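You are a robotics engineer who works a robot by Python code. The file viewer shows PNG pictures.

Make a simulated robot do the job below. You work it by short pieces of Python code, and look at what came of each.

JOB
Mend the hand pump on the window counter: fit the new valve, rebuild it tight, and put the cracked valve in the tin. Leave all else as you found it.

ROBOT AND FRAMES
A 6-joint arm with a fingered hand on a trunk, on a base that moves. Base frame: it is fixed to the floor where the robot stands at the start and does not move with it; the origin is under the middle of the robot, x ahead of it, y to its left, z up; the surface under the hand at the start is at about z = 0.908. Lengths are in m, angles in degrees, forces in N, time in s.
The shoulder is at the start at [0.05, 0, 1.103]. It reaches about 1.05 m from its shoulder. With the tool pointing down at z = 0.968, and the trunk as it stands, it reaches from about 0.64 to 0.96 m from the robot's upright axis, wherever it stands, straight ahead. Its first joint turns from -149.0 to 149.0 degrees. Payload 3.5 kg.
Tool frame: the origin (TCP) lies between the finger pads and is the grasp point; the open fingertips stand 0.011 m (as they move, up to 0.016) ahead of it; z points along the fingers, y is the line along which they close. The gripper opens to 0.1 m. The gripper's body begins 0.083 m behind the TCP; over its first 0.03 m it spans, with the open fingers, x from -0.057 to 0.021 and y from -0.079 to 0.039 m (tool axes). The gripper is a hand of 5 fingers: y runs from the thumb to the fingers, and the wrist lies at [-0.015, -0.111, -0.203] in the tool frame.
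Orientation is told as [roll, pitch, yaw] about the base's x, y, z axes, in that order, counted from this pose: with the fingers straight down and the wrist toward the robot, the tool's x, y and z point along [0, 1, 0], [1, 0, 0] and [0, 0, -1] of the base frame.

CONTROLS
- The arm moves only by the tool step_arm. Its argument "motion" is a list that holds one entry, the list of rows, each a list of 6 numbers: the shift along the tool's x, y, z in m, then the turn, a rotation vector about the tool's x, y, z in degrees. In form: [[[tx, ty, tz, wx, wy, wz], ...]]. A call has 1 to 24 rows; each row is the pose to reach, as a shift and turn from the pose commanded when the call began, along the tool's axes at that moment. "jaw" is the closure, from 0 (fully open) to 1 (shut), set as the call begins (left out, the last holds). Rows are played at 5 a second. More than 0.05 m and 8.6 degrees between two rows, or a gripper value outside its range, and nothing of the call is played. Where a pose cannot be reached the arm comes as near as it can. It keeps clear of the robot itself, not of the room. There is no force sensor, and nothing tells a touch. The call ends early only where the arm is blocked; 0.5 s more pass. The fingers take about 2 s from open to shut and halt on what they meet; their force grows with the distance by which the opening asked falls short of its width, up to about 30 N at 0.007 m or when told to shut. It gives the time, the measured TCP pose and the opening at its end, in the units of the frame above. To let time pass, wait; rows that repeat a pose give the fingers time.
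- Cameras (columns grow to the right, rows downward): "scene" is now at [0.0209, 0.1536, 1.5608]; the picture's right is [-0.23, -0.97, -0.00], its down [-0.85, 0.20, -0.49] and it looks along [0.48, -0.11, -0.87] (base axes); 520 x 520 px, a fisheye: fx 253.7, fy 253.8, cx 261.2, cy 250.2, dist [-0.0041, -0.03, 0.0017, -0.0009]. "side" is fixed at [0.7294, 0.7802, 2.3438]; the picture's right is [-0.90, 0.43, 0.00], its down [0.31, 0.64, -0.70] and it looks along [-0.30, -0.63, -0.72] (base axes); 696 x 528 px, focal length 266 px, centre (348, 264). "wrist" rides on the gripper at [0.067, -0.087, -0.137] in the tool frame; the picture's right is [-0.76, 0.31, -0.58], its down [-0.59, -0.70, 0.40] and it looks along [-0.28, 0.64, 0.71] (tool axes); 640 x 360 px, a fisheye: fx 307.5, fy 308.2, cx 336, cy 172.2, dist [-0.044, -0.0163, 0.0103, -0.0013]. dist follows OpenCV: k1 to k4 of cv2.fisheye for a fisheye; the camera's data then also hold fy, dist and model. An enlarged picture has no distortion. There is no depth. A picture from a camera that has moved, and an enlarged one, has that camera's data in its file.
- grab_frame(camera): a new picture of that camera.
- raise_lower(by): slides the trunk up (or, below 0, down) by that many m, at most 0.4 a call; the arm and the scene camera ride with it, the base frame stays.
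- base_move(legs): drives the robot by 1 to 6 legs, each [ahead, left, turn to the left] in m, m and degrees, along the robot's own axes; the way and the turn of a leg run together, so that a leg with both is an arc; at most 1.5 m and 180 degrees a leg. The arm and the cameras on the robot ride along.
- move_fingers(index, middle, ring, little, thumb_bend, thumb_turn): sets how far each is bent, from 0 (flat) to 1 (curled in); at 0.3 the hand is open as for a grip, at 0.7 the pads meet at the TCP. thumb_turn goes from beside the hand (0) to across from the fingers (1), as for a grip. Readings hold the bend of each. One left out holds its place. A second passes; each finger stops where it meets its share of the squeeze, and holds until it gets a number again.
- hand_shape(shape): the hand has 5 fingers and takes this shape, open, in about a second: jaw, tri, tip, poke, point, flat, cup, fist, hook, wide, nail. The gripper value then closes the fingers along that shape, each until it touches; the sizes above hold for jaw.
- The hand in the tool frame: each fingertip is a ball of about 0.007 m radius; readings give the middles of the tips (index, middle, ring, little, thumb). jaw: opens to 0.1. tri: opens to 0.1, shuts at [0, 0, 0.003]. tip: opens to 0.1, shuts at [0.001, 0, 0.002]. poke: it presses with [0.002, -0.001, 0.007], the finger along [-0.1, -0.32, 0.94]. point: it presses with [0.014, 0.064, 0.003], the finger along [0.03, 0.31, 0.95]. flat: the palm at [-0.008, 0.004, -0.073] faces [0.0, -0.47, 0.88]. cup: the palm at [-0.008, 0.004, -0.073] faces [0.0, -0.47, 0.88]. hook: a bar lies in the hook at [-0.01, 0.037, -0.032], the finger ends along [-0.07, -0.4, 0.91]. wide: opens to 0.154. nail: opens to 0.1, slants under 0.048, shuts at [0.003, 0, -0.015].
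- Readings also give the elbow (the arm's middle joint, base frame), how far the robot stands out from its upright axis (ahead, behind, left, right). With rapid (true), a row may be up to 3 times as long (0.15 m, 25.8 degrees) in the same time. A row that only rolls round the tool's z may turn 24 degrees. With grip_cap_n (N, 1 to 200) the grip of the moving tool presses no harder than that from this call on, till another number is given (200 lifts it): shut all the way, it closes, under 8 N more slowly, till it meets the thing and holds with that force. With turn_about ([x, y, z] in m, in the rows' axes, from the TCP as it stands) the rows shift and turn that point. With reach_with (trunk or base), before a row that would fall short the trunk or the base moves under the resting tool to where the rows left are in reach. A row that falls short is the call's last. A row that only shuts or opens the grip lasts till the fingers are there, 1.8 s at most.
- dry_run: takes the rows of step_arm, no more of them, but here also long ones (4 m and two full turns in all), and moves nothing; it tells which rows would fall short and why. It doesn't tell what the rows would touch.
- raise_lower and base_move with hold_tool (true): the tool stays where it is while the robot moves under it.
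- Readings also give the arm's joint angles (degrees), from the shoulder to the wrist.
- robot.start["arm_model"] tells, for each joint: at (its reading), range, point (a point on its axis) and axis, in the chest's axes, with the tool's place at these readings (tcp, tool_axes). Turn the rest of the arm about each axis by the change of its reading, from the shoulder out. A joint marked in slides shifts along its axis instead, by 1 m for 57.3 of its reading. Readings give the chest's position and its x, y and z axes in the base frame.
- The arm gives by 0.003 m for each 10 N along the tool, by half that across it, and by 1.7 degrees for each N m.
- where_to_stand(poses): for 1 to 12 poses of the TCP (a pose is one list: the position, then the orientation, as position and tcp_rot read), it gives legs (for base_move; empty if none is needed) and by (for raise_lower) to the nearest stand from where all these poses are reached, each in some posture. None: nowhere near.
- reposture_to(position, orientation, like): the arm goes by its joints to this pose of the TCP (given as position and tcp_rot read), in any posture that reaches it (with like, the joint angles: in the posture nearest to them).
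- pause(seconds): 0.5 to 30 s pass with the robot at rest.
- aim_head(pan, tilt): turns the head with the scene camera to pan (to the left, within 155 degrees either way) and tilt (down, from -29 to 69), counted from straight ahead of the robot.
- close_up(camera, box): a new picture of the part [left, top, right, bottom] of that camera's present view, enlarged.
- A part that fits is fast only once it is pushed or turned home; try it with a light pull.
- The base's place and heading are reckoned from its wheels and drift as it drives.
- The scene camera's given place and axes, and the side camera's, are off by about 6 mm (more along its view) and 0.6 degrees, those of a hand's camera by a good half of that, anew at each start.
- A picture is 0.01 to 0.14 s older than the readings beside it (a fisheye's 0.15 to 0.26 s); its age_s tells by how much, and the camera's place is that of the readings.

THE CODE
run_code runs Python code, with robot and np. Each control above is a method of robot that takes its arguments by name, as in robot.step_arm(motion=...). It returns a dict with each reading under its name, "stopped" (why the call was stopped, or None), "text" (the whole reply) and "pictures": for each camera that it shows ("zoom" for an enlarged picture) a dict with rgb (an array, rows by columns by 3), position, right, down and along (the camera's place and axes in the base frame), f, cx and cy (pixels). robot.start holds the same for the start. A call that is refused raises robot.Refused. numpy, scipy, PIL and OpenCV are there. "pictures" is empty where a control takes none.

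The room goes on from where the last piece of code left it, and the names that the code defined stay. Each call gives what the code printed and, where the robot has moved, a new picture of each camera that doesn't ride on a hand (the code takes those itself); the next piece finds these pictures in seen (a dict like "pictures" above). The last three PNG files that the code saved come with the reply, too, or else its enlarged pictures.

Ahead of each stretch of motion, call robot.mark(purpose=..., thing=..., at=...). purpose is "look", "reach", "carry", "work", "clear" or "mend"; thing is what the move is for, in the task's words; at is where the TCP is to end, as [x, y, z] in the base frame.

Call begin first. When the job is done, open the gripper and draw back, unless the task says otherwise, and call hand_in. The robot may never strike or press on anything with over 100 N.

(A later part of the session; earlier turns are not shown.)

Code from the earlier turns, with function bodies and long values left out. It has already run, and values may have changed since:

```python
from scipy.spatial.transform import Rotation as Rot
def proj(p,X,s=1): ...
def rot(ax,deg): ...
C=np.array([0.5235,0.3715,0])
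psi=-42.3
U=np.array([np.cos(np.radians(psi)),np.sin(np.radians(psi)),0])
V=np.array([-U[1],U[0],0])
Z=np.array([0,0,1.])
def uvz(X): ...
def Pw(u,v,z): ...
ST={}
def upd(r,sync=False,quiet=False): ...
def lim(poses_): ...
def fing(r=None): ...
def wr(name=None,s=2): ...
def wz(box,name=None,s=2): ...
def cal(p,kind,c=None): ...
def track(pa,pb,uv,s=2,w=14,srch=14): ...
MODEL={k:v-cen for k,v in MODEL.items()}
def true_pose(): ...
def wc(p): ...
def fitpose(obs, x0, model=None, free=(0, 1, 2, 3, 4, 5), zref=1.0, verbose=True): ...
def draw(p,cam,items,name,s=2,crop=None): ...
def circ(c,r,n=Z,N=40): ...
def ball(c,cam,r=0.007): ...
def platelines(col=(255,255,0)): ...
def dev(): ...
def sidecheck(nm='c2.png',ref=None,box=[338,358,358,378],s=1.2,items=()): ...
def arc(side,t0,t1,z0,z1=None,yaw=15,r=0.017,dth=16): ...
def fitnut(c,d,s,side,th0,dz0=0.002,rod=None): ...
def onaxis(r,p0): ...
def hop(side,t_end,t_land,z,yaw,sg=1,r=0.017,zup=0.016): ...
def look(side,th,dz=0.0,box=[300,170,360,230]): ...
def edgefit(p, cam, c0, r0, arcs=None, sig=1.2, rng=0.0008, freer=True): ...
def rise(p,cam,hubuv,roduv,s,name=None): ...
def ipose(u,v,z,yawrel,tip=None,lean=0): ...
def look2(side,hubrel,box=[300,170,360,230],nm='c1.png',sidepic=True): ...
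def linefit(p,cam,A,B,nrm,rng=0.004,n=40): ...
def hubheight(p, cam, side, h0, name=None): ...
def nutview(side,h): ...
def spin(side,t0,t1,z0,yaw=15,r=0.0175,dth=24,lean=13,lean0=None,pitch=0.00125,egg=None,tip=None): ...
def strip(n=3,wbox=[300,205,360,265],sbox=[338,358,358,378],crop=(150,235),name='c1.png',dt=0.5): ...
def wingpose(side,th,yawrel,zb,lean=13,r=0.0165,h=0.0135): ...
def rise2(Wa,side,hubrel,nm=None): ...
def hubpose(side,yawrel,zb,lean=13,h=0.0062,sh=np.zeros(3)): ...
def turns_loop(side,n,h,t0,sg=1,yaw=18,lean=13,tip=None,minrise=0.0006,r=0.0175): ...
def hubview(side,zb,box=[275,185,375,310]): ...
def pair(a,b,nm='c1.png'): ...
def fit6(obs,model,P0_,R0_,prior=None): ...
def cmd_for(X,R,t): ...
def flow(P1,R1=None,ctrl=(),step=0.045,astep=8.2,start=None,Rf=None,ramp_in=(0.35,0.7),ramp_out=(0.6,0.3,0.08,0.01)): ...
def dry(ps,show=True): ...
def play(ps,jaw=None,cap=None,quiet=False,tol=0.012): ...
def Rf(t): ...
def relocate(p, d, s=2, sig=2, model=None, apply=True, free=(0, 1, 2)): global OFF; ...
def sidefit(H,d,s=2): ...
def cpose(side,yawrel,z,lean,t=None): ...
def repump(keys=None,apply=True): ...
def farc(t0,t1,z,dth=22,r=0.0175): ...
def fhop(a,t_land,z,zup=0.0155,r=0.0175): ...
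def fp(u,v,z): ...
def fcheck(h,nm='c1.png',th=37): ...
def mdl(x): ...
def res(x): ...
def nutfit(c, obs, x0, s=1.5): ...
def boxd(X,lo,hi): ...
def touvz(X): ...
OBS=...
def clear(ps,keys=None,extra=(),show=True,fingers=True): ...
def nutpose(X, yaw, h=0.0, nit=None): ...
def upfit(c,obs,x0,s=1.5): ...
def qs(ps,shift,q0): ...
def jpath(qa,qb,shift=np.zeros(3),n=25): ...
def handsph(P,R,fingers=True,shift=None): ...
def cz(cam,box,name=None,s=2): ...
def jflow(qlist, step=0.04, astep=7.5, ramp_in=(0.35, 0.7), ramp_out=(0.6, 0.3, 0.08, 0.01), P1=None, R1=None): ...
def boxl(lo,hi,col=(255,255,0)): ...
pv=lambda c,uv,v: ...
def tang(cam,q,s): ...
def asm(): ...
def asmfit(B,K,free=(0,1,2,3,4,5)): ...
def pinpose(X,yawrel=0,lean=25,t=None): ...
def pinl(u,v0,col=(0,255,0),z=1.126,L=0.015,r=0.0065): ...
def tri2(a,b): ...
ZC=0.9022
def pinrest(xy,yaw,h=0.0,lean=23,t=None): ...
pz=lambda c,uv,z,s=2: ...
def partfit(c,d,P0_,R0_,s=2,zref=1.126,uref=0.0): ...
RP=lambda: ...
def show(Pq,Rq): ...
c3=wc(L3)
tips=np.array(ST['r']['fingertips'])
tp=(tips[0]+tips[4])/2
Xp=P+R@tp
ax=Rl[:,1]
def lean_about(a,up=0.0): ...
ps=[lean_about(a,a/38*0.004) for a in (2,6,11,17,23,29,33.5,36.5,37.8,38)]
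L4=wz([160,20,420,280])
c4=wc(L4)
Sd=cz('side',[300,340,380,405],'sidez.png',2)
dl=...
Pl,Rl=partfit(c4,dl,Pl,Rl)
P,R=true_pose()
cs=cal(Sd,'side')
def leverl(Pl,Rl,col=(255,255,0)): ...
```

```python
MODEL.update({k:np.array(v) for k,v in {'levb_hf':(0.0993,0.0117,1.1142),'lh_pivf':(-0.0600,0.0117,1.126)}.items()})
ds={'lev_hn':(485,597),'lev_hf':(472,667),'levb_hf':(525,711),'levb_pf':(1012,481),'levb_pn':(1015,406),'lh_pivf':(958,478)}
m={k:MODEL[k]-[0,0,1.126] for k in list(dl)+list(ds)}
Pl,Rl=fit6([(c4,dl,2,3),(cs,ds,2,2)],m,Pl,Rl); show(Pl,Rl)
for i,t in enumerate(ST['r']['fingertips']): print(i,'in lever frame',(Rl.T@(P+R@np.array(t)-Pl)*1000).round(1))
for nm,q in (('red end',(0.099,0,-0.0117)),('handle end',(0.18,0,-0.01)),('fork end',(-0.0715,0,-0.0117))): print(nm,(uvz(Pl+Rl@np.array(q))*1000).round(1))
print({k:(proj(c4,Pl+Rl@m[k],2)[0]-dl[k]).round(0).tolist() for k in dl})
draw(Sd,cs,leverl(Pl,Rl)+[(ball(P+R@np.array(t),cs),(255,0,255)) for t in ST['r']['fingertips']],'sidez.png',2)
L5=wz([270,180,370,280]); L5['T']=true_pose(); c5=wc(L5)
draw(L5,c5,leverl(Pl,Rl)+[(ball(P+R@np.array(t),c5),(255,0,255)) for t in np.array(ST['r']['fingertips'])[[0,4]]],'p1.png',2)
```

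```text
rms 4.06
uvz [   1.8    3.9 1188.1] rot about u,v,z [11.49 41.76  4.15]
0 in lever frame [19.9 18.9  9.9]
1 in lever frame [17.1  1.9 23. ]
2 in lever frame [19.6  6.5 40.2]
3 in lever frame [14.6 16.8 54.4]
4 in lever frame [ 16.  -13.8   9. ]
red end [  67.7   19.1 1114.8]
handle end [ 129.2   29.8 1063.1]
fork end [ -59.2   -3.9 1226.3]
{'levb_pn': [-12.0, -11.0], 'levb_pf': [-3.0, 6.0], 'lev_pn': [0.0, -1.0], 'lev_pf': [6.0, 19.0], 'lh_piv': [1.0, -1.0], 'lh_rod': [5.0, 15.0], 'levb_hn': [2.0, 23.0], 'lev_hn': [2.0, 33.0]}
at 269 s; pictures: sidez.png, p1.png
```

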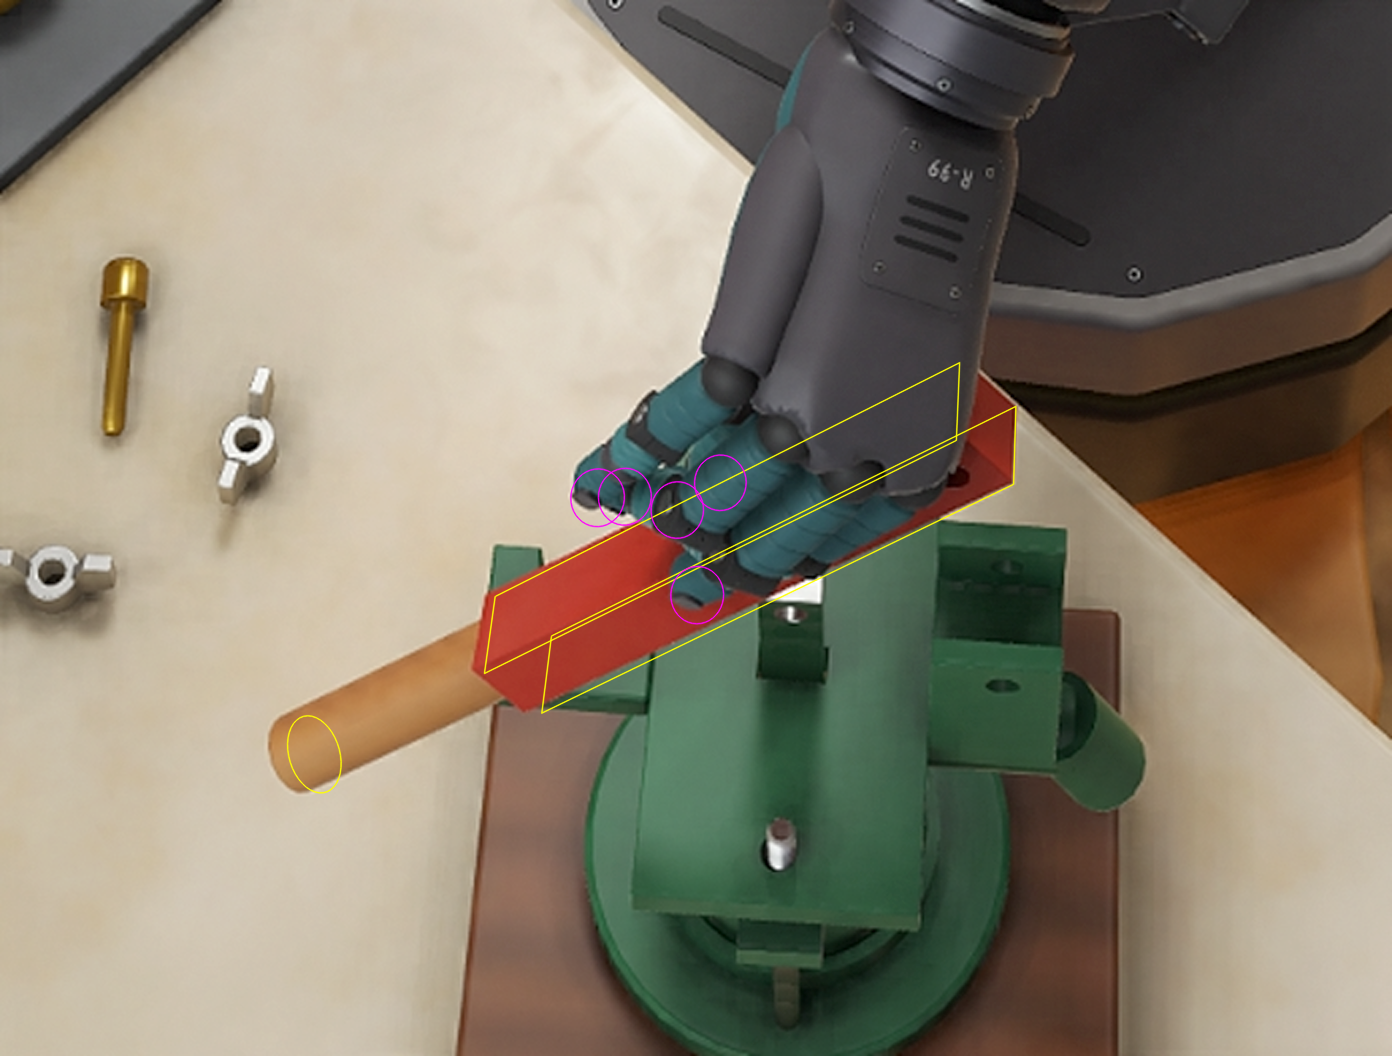

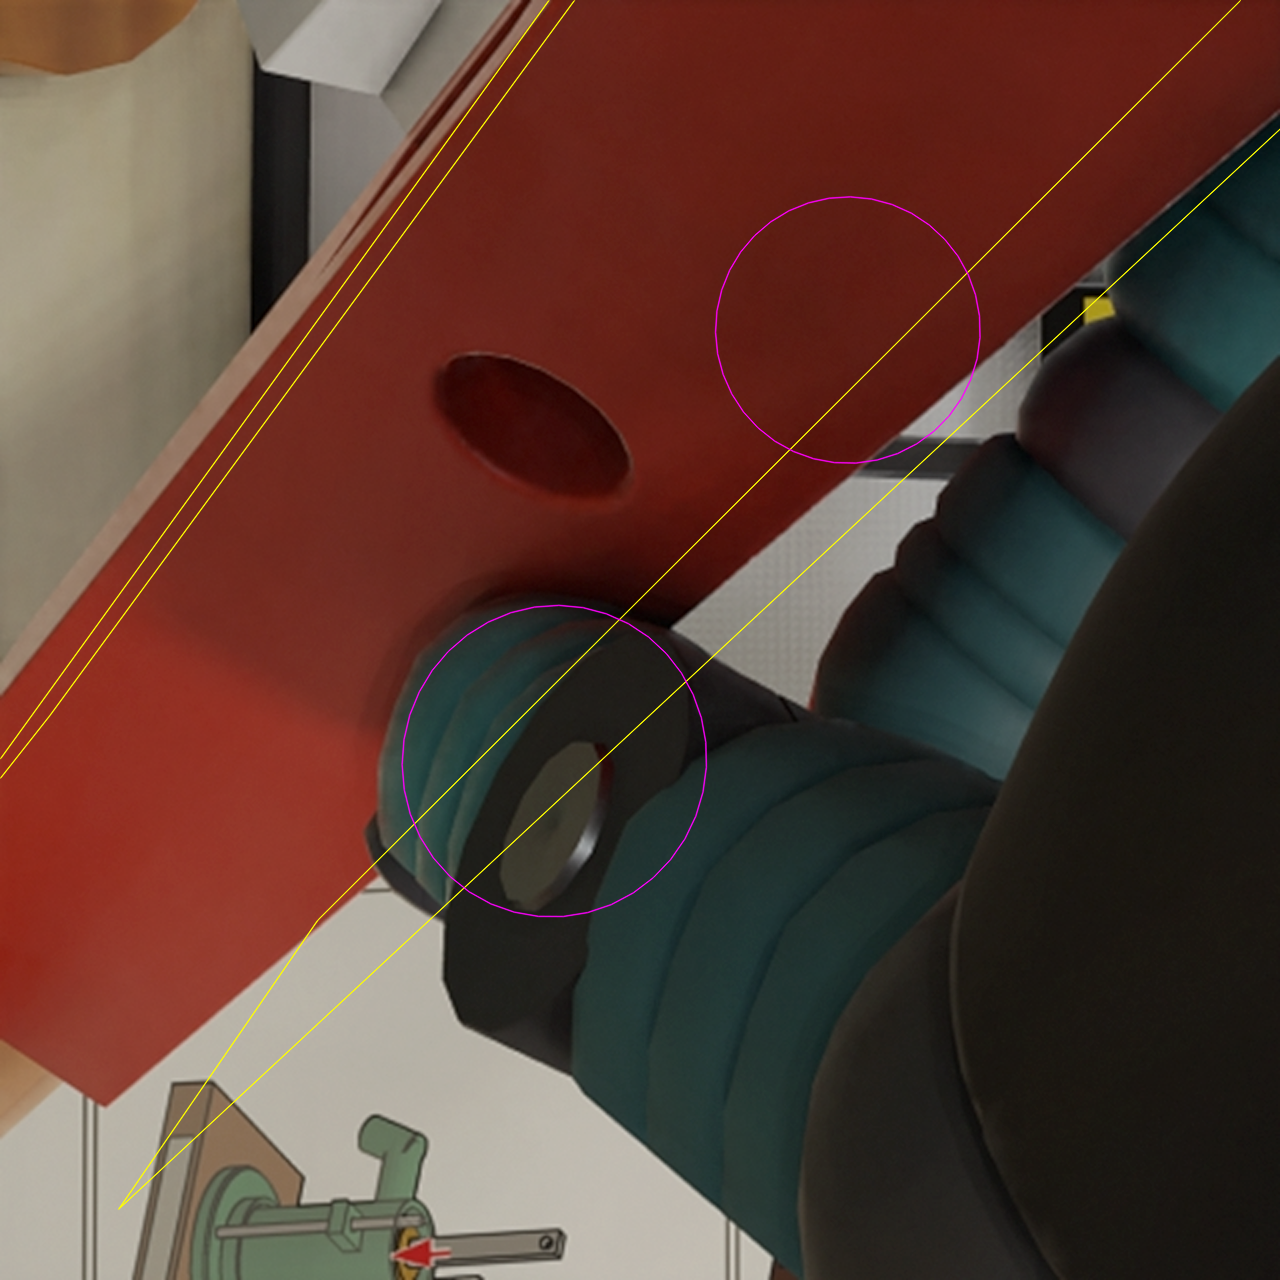

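```python
m={k:MODEL[k]-[0,0,1.126] for k in list(dl)+list(ds)}
L4b=wz([160,20,420,280]); L4b['T']=true_pose(); c4b=wc(L4b)
print('moved since?',[track(L4,L4b,np.array(dl[k])/2,srch=12).round(1).tolist() for k in('lh_rod','lev_hn','levb_pn')])
Pl,Rl=fit6([(c4,dl,2,2),(cs,ds,2,6)],m,Pl,Rl); show(Pl,Rl)
P,R=true_pose(); LIT=(R.T@(Pl-P),R.T@Rl); print('lever in tool',(LIT[0]*1000).round(1),LIT[1].round(2))
def levR(az,pitch): return rot([0,0,1],az)@rot([0,1,0],pitch)
def hand_for(X,Rl_,t):   # lever point t (lever frame) at X, lever orientation Rl_
    Rh=Rl_@LIT[1].T; return cmd_for(X,Rh,LIT[0]+LIT[1]@np.array(t))
TIPL=np.array([0.181,0,-0.0105]); AZL=-62.0
XT=np.array([0.617,0.003,ZC])
OBS['lug']=([-0.012,-0.066,1.034],[0.012,0.066,1.046]); OBS.pop('lever',None)
ext=[(LIT[0]+LIT[1]@np.array([u,0,0]),0.016 if u<0.1 else 0.011) for u in np.arange(-0.06,0.181,0.02)]
Pa,Ra=hand_for(XT+0.008*Z,levR(AZL,58),TIPL)
R0_=ST['R'].copy()
ps1=flow(Pa,Ra,ctrl=[ST['P']+0.03*Z+0.05*U+0.02*V,ST['P']+0.06*Z+0.14*U-0.02*V,Pa+0.16*Z+0.04*U],step=0.026,astep=4.5,ramp_in=(0.2,0.45,0.75))
print(len(ps1),lim(ps1)); clear(ps1,extra=ext,fingers=0.018); clear(ps1[3:],extra=ext,fingers=0.018); dry(ps1[:24])
ps2=[hand_for(XT+h*Z,levR(AZL,p_),TIPL) for p_,h in zip(np.linspace(55,25,9),np.linspace(0.006,0,9))]
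print(lim(ps1+ps2)); clear(ps2,extra=ext[:-3],fingers=0.018)
# last part: the hand keeps its lean and the lever pivots flat
tpl=np.array([0.018,0,0.011]); Rh=ps2[-1][1]; tpt=LIT[0]+LIT[1]@tpl
ps3=[cmd_for(XT+levR(AZL,p_)@(tpl-TIPL),Rh,tpt) for p_ in np.linspace(22,0.4,8)]
print(lim(ps1+ps2+ps3)); clear(ps3,fingers=0.018); print('fork end',XT+levR(AZL,0)@[-0.2525,0,0],uvz(XT+levR(AZL,0)@[-0.2525,0,0]),'tool',Rh.round(2))
```

```text
moved since? [[0.0, -0.0], [0.4, 1.2], [0.2, 1.3]]
rms 2.61
uvz [   0.7    6.  1187. ] rot about u,v,z [ 8.96 42.71  6.63]
lever in tool [ 18.    8.  -12.5] [[-0.18 -0.12 -0.98]
 [ 0.01  0.99 -0.12]
 [ 0.98 -0.03 -0.18]]
21 ([], array([-26. ,  96.9,   0. ,   1.2, -28.5, -70.4, -12.6]), array([ -7.7, 108.4,   0. ,  10. , -22.1, -56. ,   5.4]))
{'fork': (52, 0, 32), 'plate': (44, 0, 36), 'rodf': (58, 0, 35), 'barrel': (56, 0, 36), 'stop': (3, 0, 37), 'prod': (22, 0, 34), 'counter': (0, 20, 41)}
{'stop': (30, 0, 36), 'counter': (0, 17, 41)}
every row is in reach
([], array([-26. ,  83.2,   0. ,   1.2, -58.6, -77.9, -12.6]), array([ -7.7, 108.4,   0. ,  10. , -22.1, -56. ,  18.3]))
{'plate': (38, 8, 5), 'lug': (50, 8, 5), 'counter': (21, 8, 38)}
([], array([-27.8,  77.1,   0. ,   1.2, -59.7, -77.9, -12.6]), array([ -7.7, 108.4,   0. ,  10. , -22.1, -56. ,  24.7]))
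{'plate': (36, 0, 5), 'rodn': (40, 7, 5), 'barrel': (51, 7, 5), 'board': (33, 7, 10), 'lug': (35, 4, 5), 'counter': (11, 7, 8)}
fork end [0.4985 0.2259 0.9022] [ 0.0261 -0.1132  0.9022] tool [[-0.37  0.86  0.36]
 [ 0.46  0.5  -0.73]
 [-0.81 -0.11 -0.58]]
at 269 s; pictures: scene, side, 533_zoom.png
```

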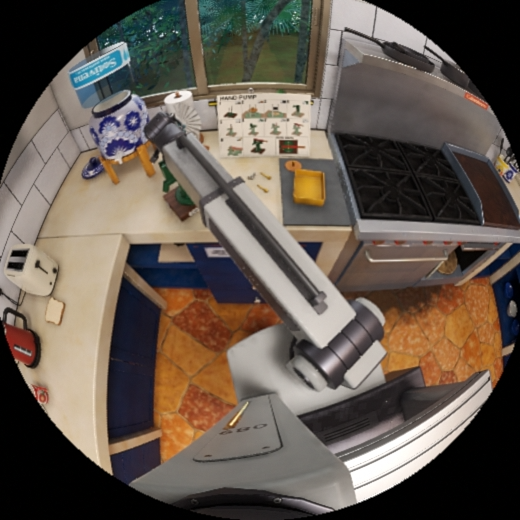

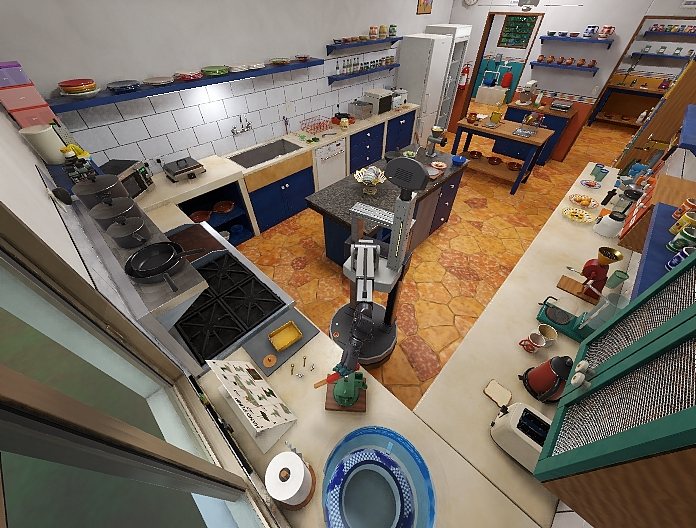

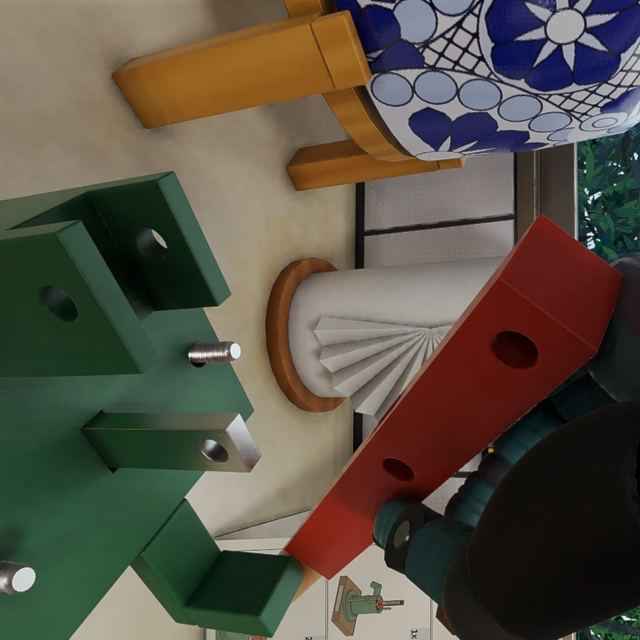

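```python
robot.mark(purpose='carry',thing='pump lever',at=ps3[-1][0].round(4).tolist())
play(ps1); fing()
L6=wz([160,20,420,280]); L6['T']=true_pose(); c6=wc(L6); P,R=true_pose()
draw(L6,c6,leverl(P+R@LIT[0],R@LIT[1]),'p1.png',1.5)
Sd=cz('side',[280,320,360,385]); cs=cal(Sd,'side'); draw(Sd,cs,leverl(P+R@LIT[0],R@LIT[1]),'sidez.png',2)
```

```text
t 274.9 stop None pos [0.5814 0.0557 1.0654] rpy [-21.2, 4.2, 34.0] gap 0.0 err mm [ 0.4  1.1 -1.3] deg [0.09 0.15 0.42] q [ -8.4  96.6   0.    1.3 -23.8 -66.6   4.9] chest z 1.2085
gap 0.0 bend [0.7, 0.72, 0.71, 0.72, 0.71, 1.0] tips [[8.3, 6.6, 2.3], [-10.6, 1.7, 2.2], [-27.8, 4.0, -0.2], [-41.4, 5.4, -11.2], [0.2, 2.6, 0.5]]
at 275 s; pictures: scene, side, p1.png, sidez.png
```

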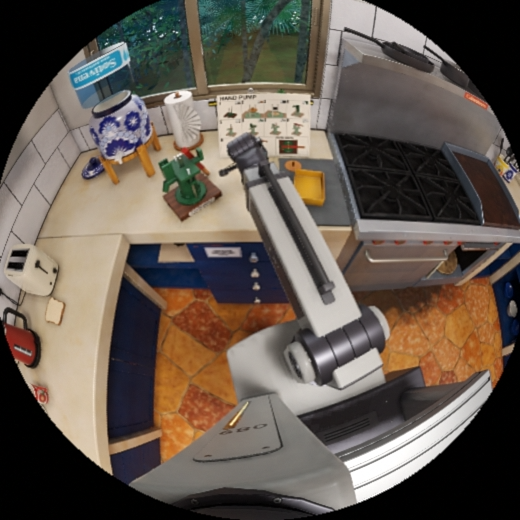

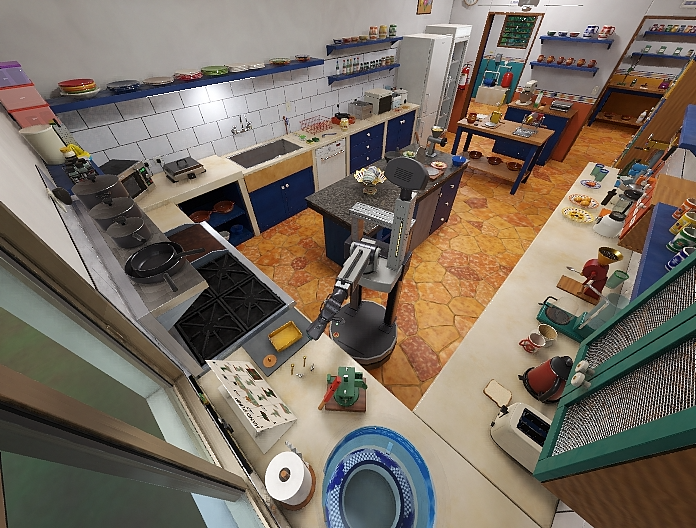

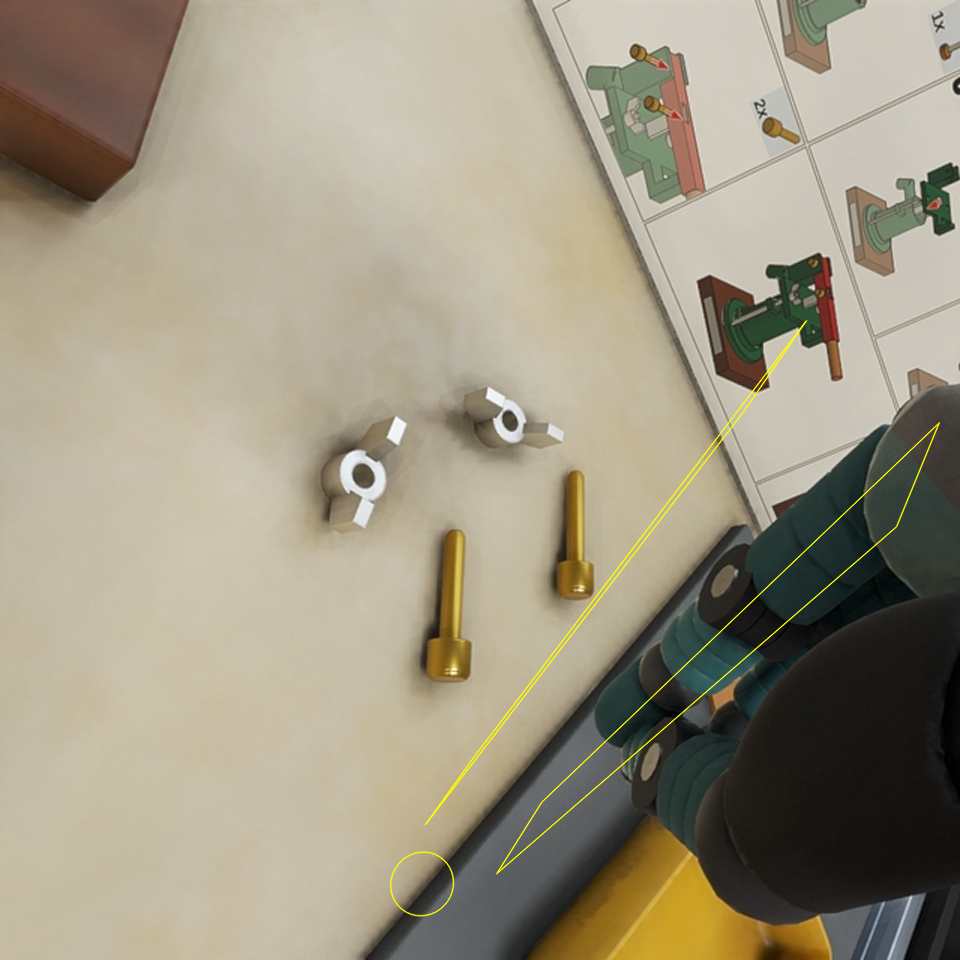

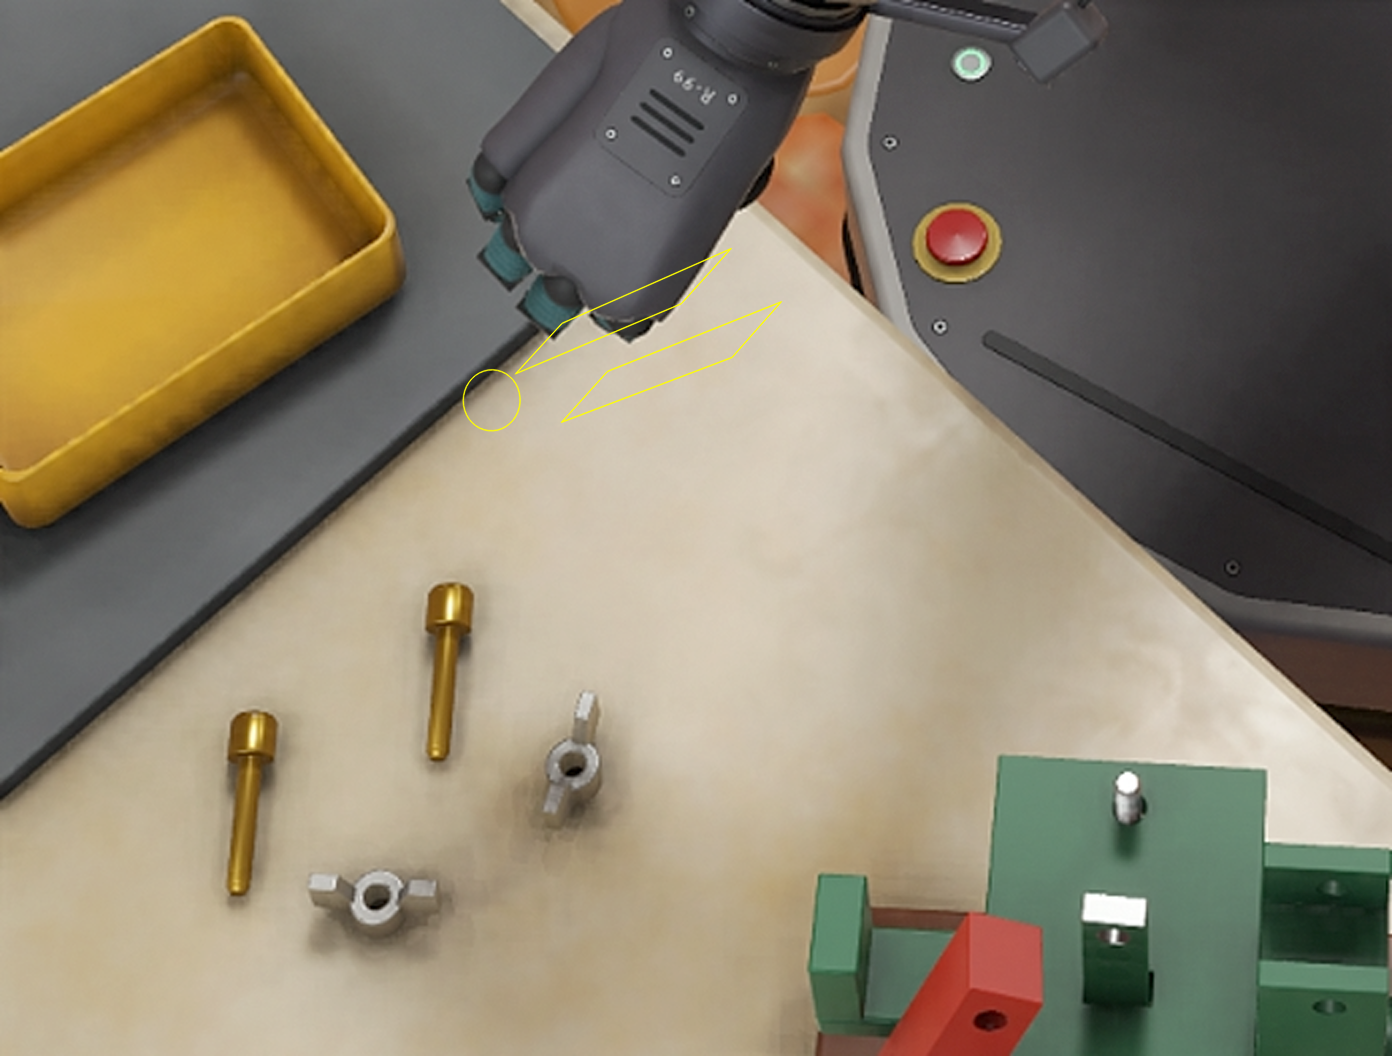

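```python
Sd=cz('side',[300,358,372,420],'sidez.png',2); cs=cal(Sd,'side')
Sc=cz('scene',[150,130,230,225],'scz.png',2.4)
Wf=wr('wrist.png')
repump(['base_pf','base_pn'],False)
```

```text
{'base_pf': [6.8, -7.4], 'base_pn': [2.1, -6.4]}
pump [  0.5296   0.338  -28.5395] moved mm [-0.1  0.1] deg 0.01
at 275 s; pictures: sidez.png, scz.png, wrist.png
```

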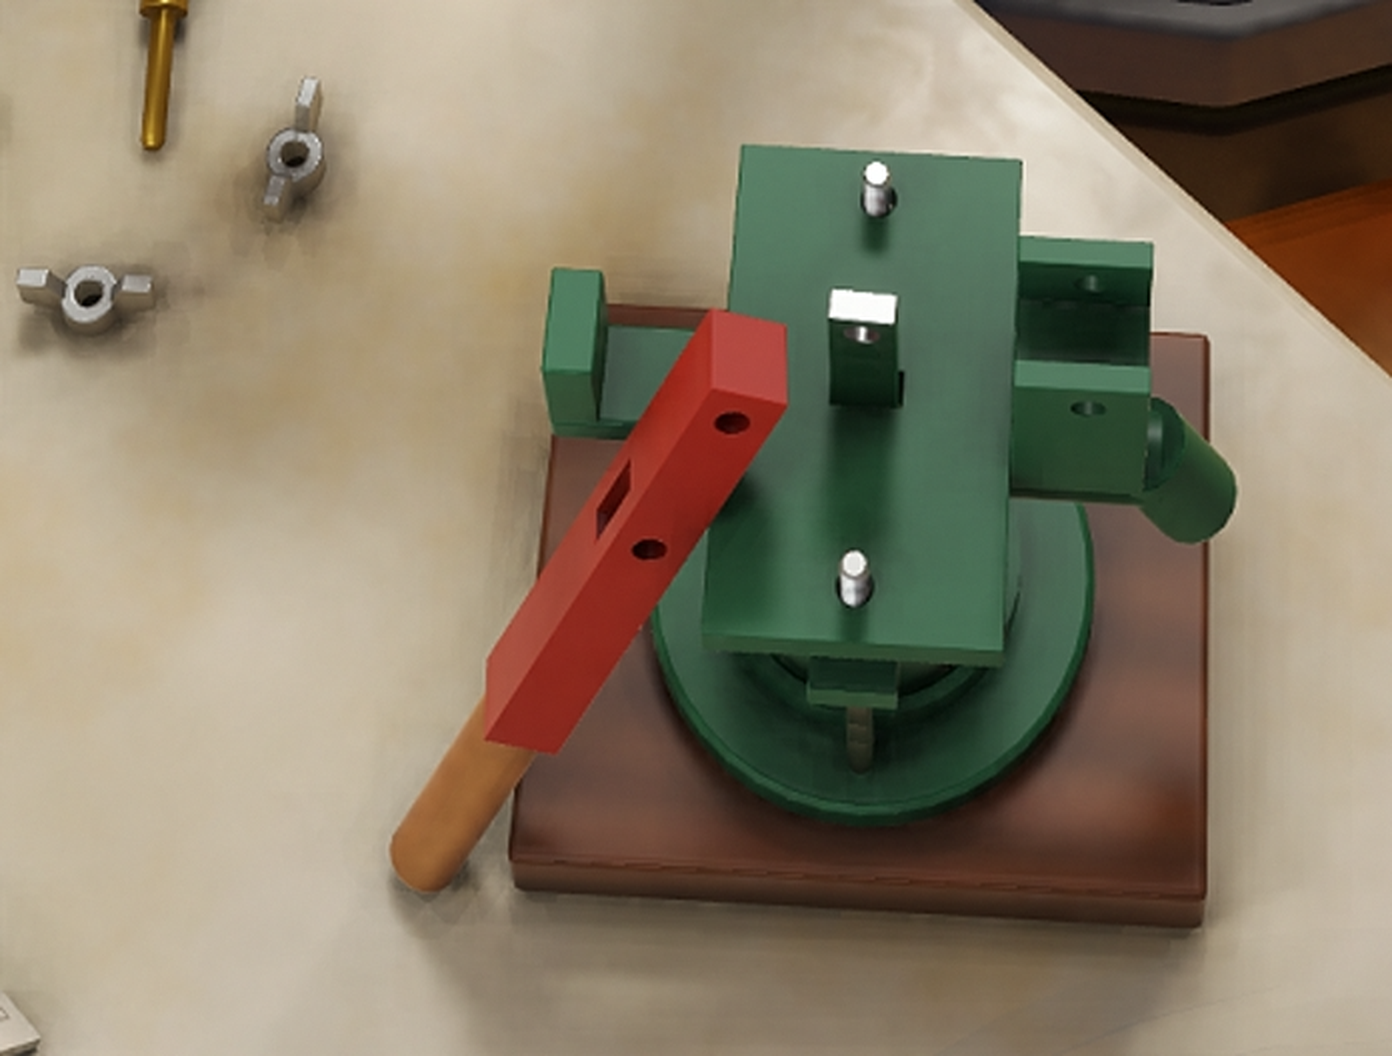

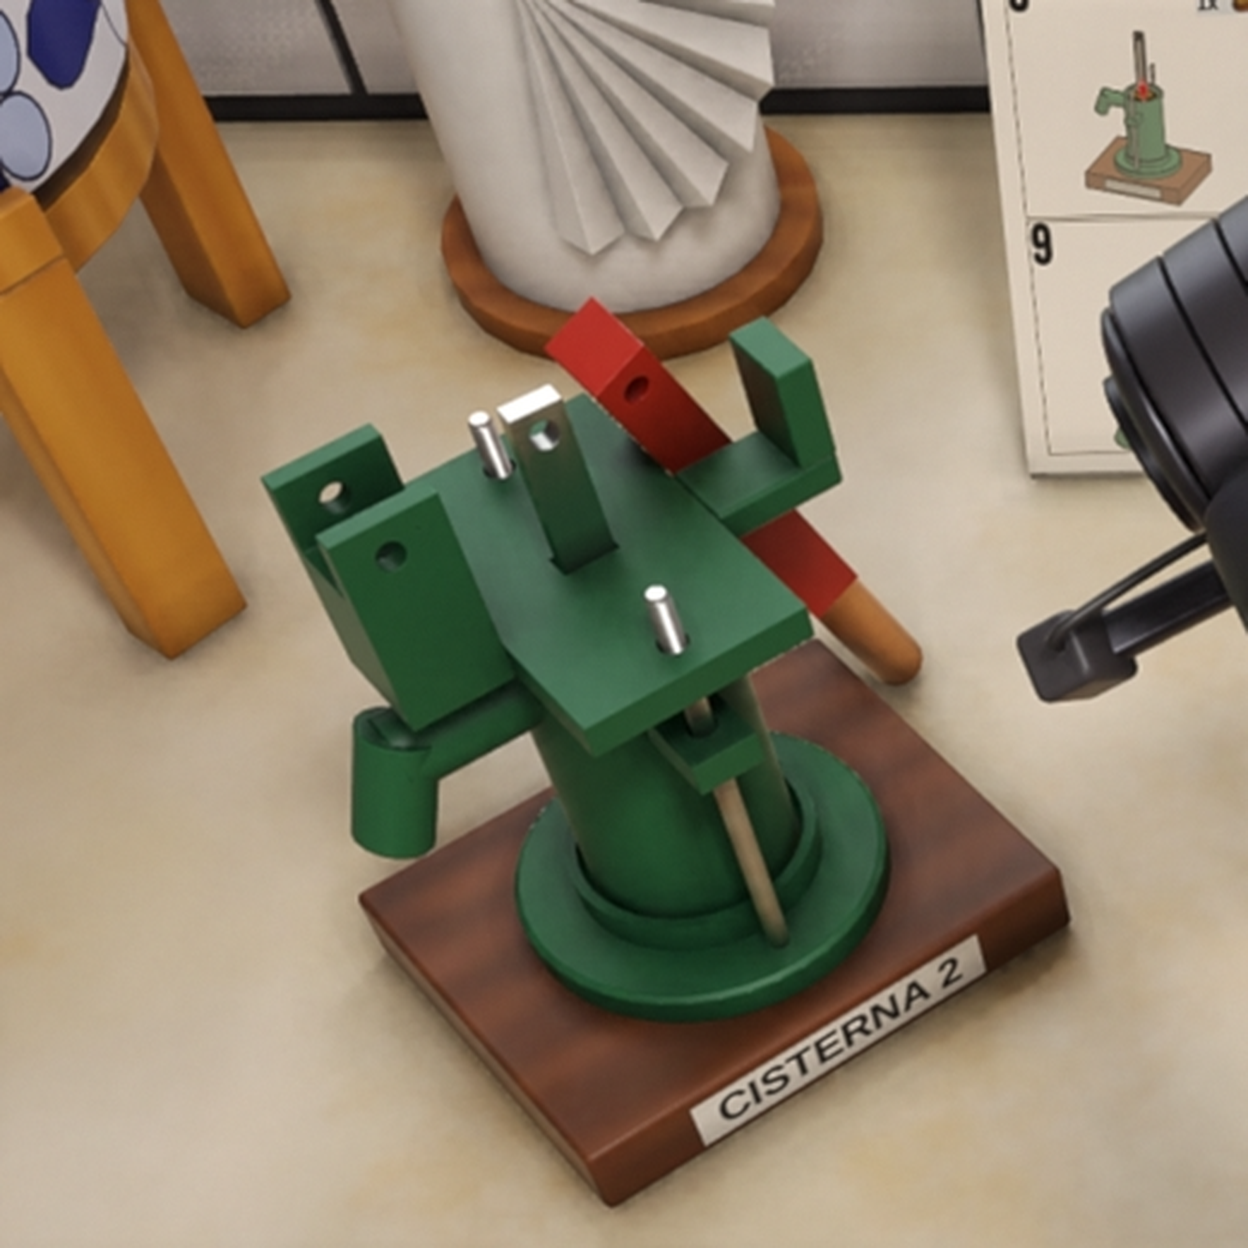

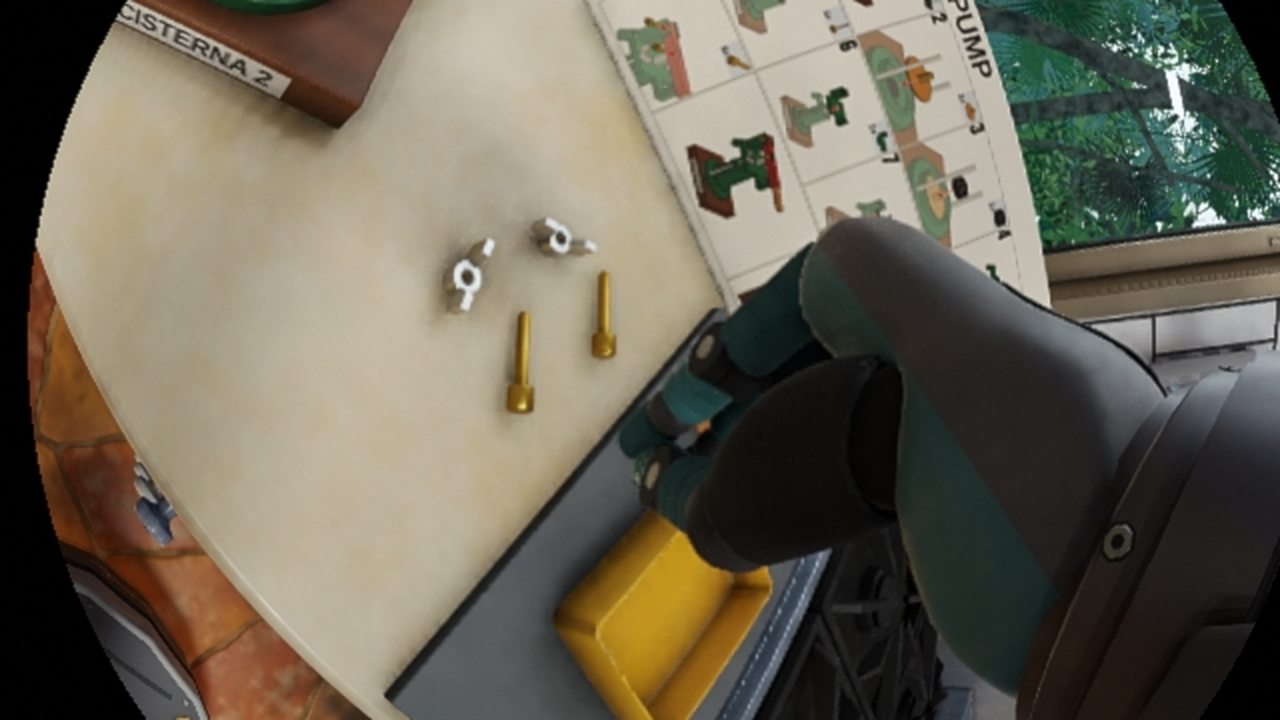

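```python
cc=cal(Sc,'scene')
ds={'lev_pn':(712,311),'levb_pn':(786,326),'levb_pf':(787,403),'lev_pf':(711,391),'lh_pivf':(732,423),'lh_rodf':(649,549),'levb_hf':(557,752),'lev_hf':(485,740),'lev_hn':(487,661),'slot_pf':(630,490),'slot_pn':(630,460)}
MODEL['lh_rodf']=np.array([0,0.0117,1.126])
ds.pop('slot_pf'); ds.pop('slot_pn')
dc={'levb_pf':(545,350),'lev_pf':(592,296),'lev_pn':(642,343),'levb_pn':(595,396),'lh_piv':(637,388),'lev_hn':(857,577),'levb_hn':(820,614)}
# align the scene picture to the pump first
dp={'rodn':(657,594),'rodf':(479,418),'base_pf':(360,898),'base_hn':(1059,871),'base_pn':(591,1162)}
xs=fitpose([(cc,dp,2.4,2)],[C[0],C[1],0,0,0,psi],free=(0,1,2)); cc['position']=cc['position']-np.array([xs[0]-C[0],xs[1]-C[1],xs[2]])
m={k:MODEL[k]-[0,0,1.126] for k in list(ds)+list(dc)}
Pl,Rl=fit6([(cs,ds,2,2),(cc,dc,2.4,2)],m,Pw(0.05,0.04,1.06),levR(psi+22,60)); show(Pl,Rl)
print('axes uvz',(RP().T@Rl).round(3))
XH=Pl+Rl@[-0.06,0,0]; print('hole',(uvz(XH)*1000).round(1),'tip',(uvz(Pl+Rl@TIPL)*1000).round(1))
draw(Sd,cs,leverl(Pl,Rl),'sidez.png',1.5); draw(Sc,cc,leverl(Pl,Rl),'scz.png',1.8)
```

```text
pose [  0.5304   0.3323   0.0019   0.       0.     -28.5496] rms 0.57 max 1.2
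rms 1.16
uvz [  57.8   30.  1068.5] rot about u,v,z [ 7.96 66.18 12.29]
axes uvz [[ 0.387 -0.096  0.917]
 [ 0.239  0.971  0.001]
 [-0.891  0.219  0.399]]
hole [  34.6   15.7 1121.9] tip [118.2  73.3 903.1]
at 275 s; pictures: sidez.png, scz.png
```

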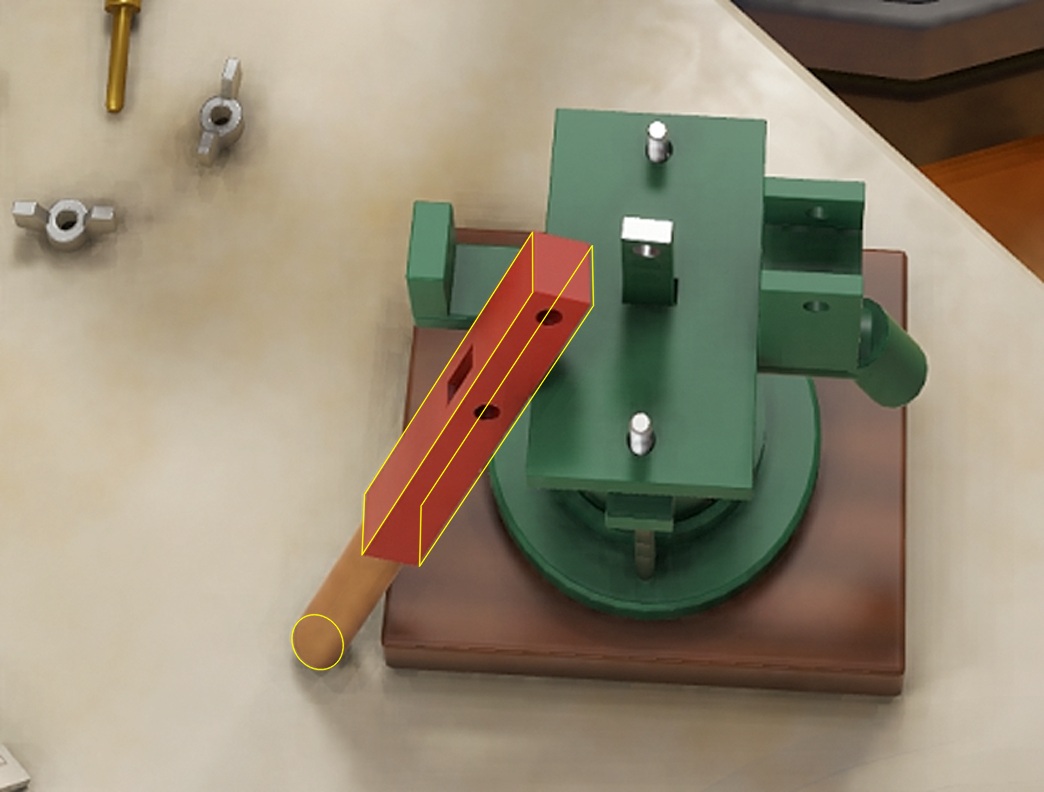

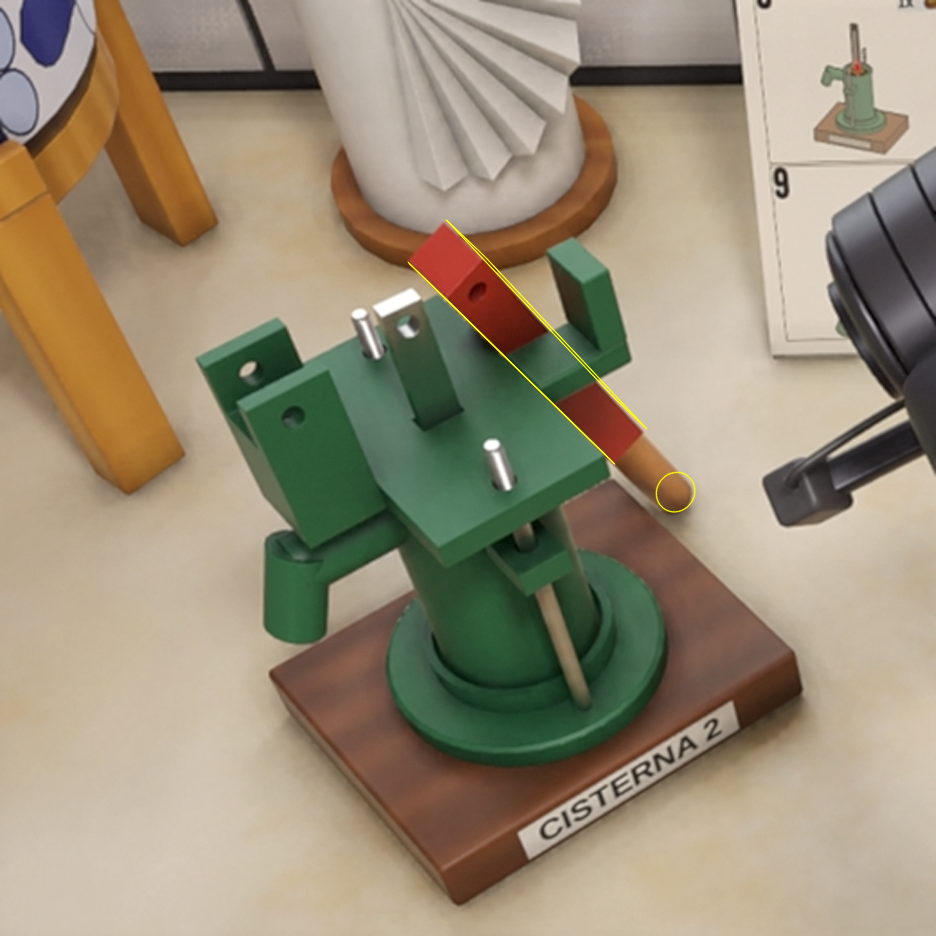

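```python
yl=Rl[:,1]; zt=-Z+(Z@yl)*yl; zt/=np.linalg.norm(zt); RH=np.array([np.cross(yl,zt),yl,zt]).T
PINL=np.array([0.0055,0.0,0.003])
Pp,Rp=cmd_for(XH-0.028*zt,RH,PINL)
robot.mark(purpose='mend',thing='pump lever',at=cmd_for(XH,RH,PINL)[0].round(4).tolist())
r=upd(robot.move_fingers(index=0.53,middle=0.92,ring=0.95,little=0.96,thumb_bend=0.53,thumb_turn=0.955)); fing()
ps=flow(Pp,Rp,ctrl=[ST['P']+0.14*Z,Pp+0.07*Z-0.05*V],step=0.04)
o=clear(ps); print(len(ps),lim(ps)); assert dry(ps)
play(ps); fing()
H1=wz([215,150,375,330]); H1['T']=true_pose(); c1=wc(H1); P,R=true_pose()
def holel(Pl,Rl): return [(circ(Pl+Rl@[-0.06,-0.0117,0],0.0048,Rl[:,1]),(0,255,0))]
draw(H1,c1,leverl(Pl,Rl)+holel(Pl,Rl)+[([Pw(*MODEL[k])],(255,0,255)) for k in('rodn','rodf')],'p1.png',2)
```

```text
t 276.5 stop None pos [0.5814 0.0557 1.0655] rpy [-21.2, 4.2, 34.0] gap 0.0485 err mm [ 0.4  1.1 -1.2] deg [0.09 0.15 0.42] q [ -8.4  96.7   0.    1.3 -23.8 -66.6   4.9] chest z 1.2085
gap 0.0485 bend [0.47, 0.85, 0.85, 0.8, 0.55, 0.97] tips [[5.6, 33.5, 5.3], [-9.1, -15.7, -16.4], [-24.2, -19.1, -18.9], [-36.9, -7.3, -19.1], [5.7, -30.0, 3.5]]
{'plate': (57, 12, 14), 'rodf': (58, 12, 14), 'stop': (24, 12, 14), 'prod': (17, 12, 14)}
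13 ([], array([-14.1,  98.4,   0. ,   1.2, -22.6, -69.7, -23.3]), array([ -7.6, 108.3,   0. ,   9.2,  18. , -54. ,   3.5]))
every row is in reach
t 279.4 stop None pos [0.57   0.3235 1.1532] rpy [-0.1, -12.7, 67.6] gap 0.0494 err mm [-0.4  0.1 -1.2] deg [ 0.02 -0.11  0.45] q [-13.3 100.5   0.    9.2  18.3 -54.  -24. ] chest z 1.2085
gap 0.0494 bend [0.47, 0.92, 0.95, 0.96, 0.5, 0.97] tips [[5.1, 33.6, 5.3], [-10.0, -17.6, -29.8], [-22.8, -22.8, -40.3], [-34.0, -19.7, -46.2], [5.7, -30.0, 3.5]]
at 279 s; pictures: scene, side, p1.png
```

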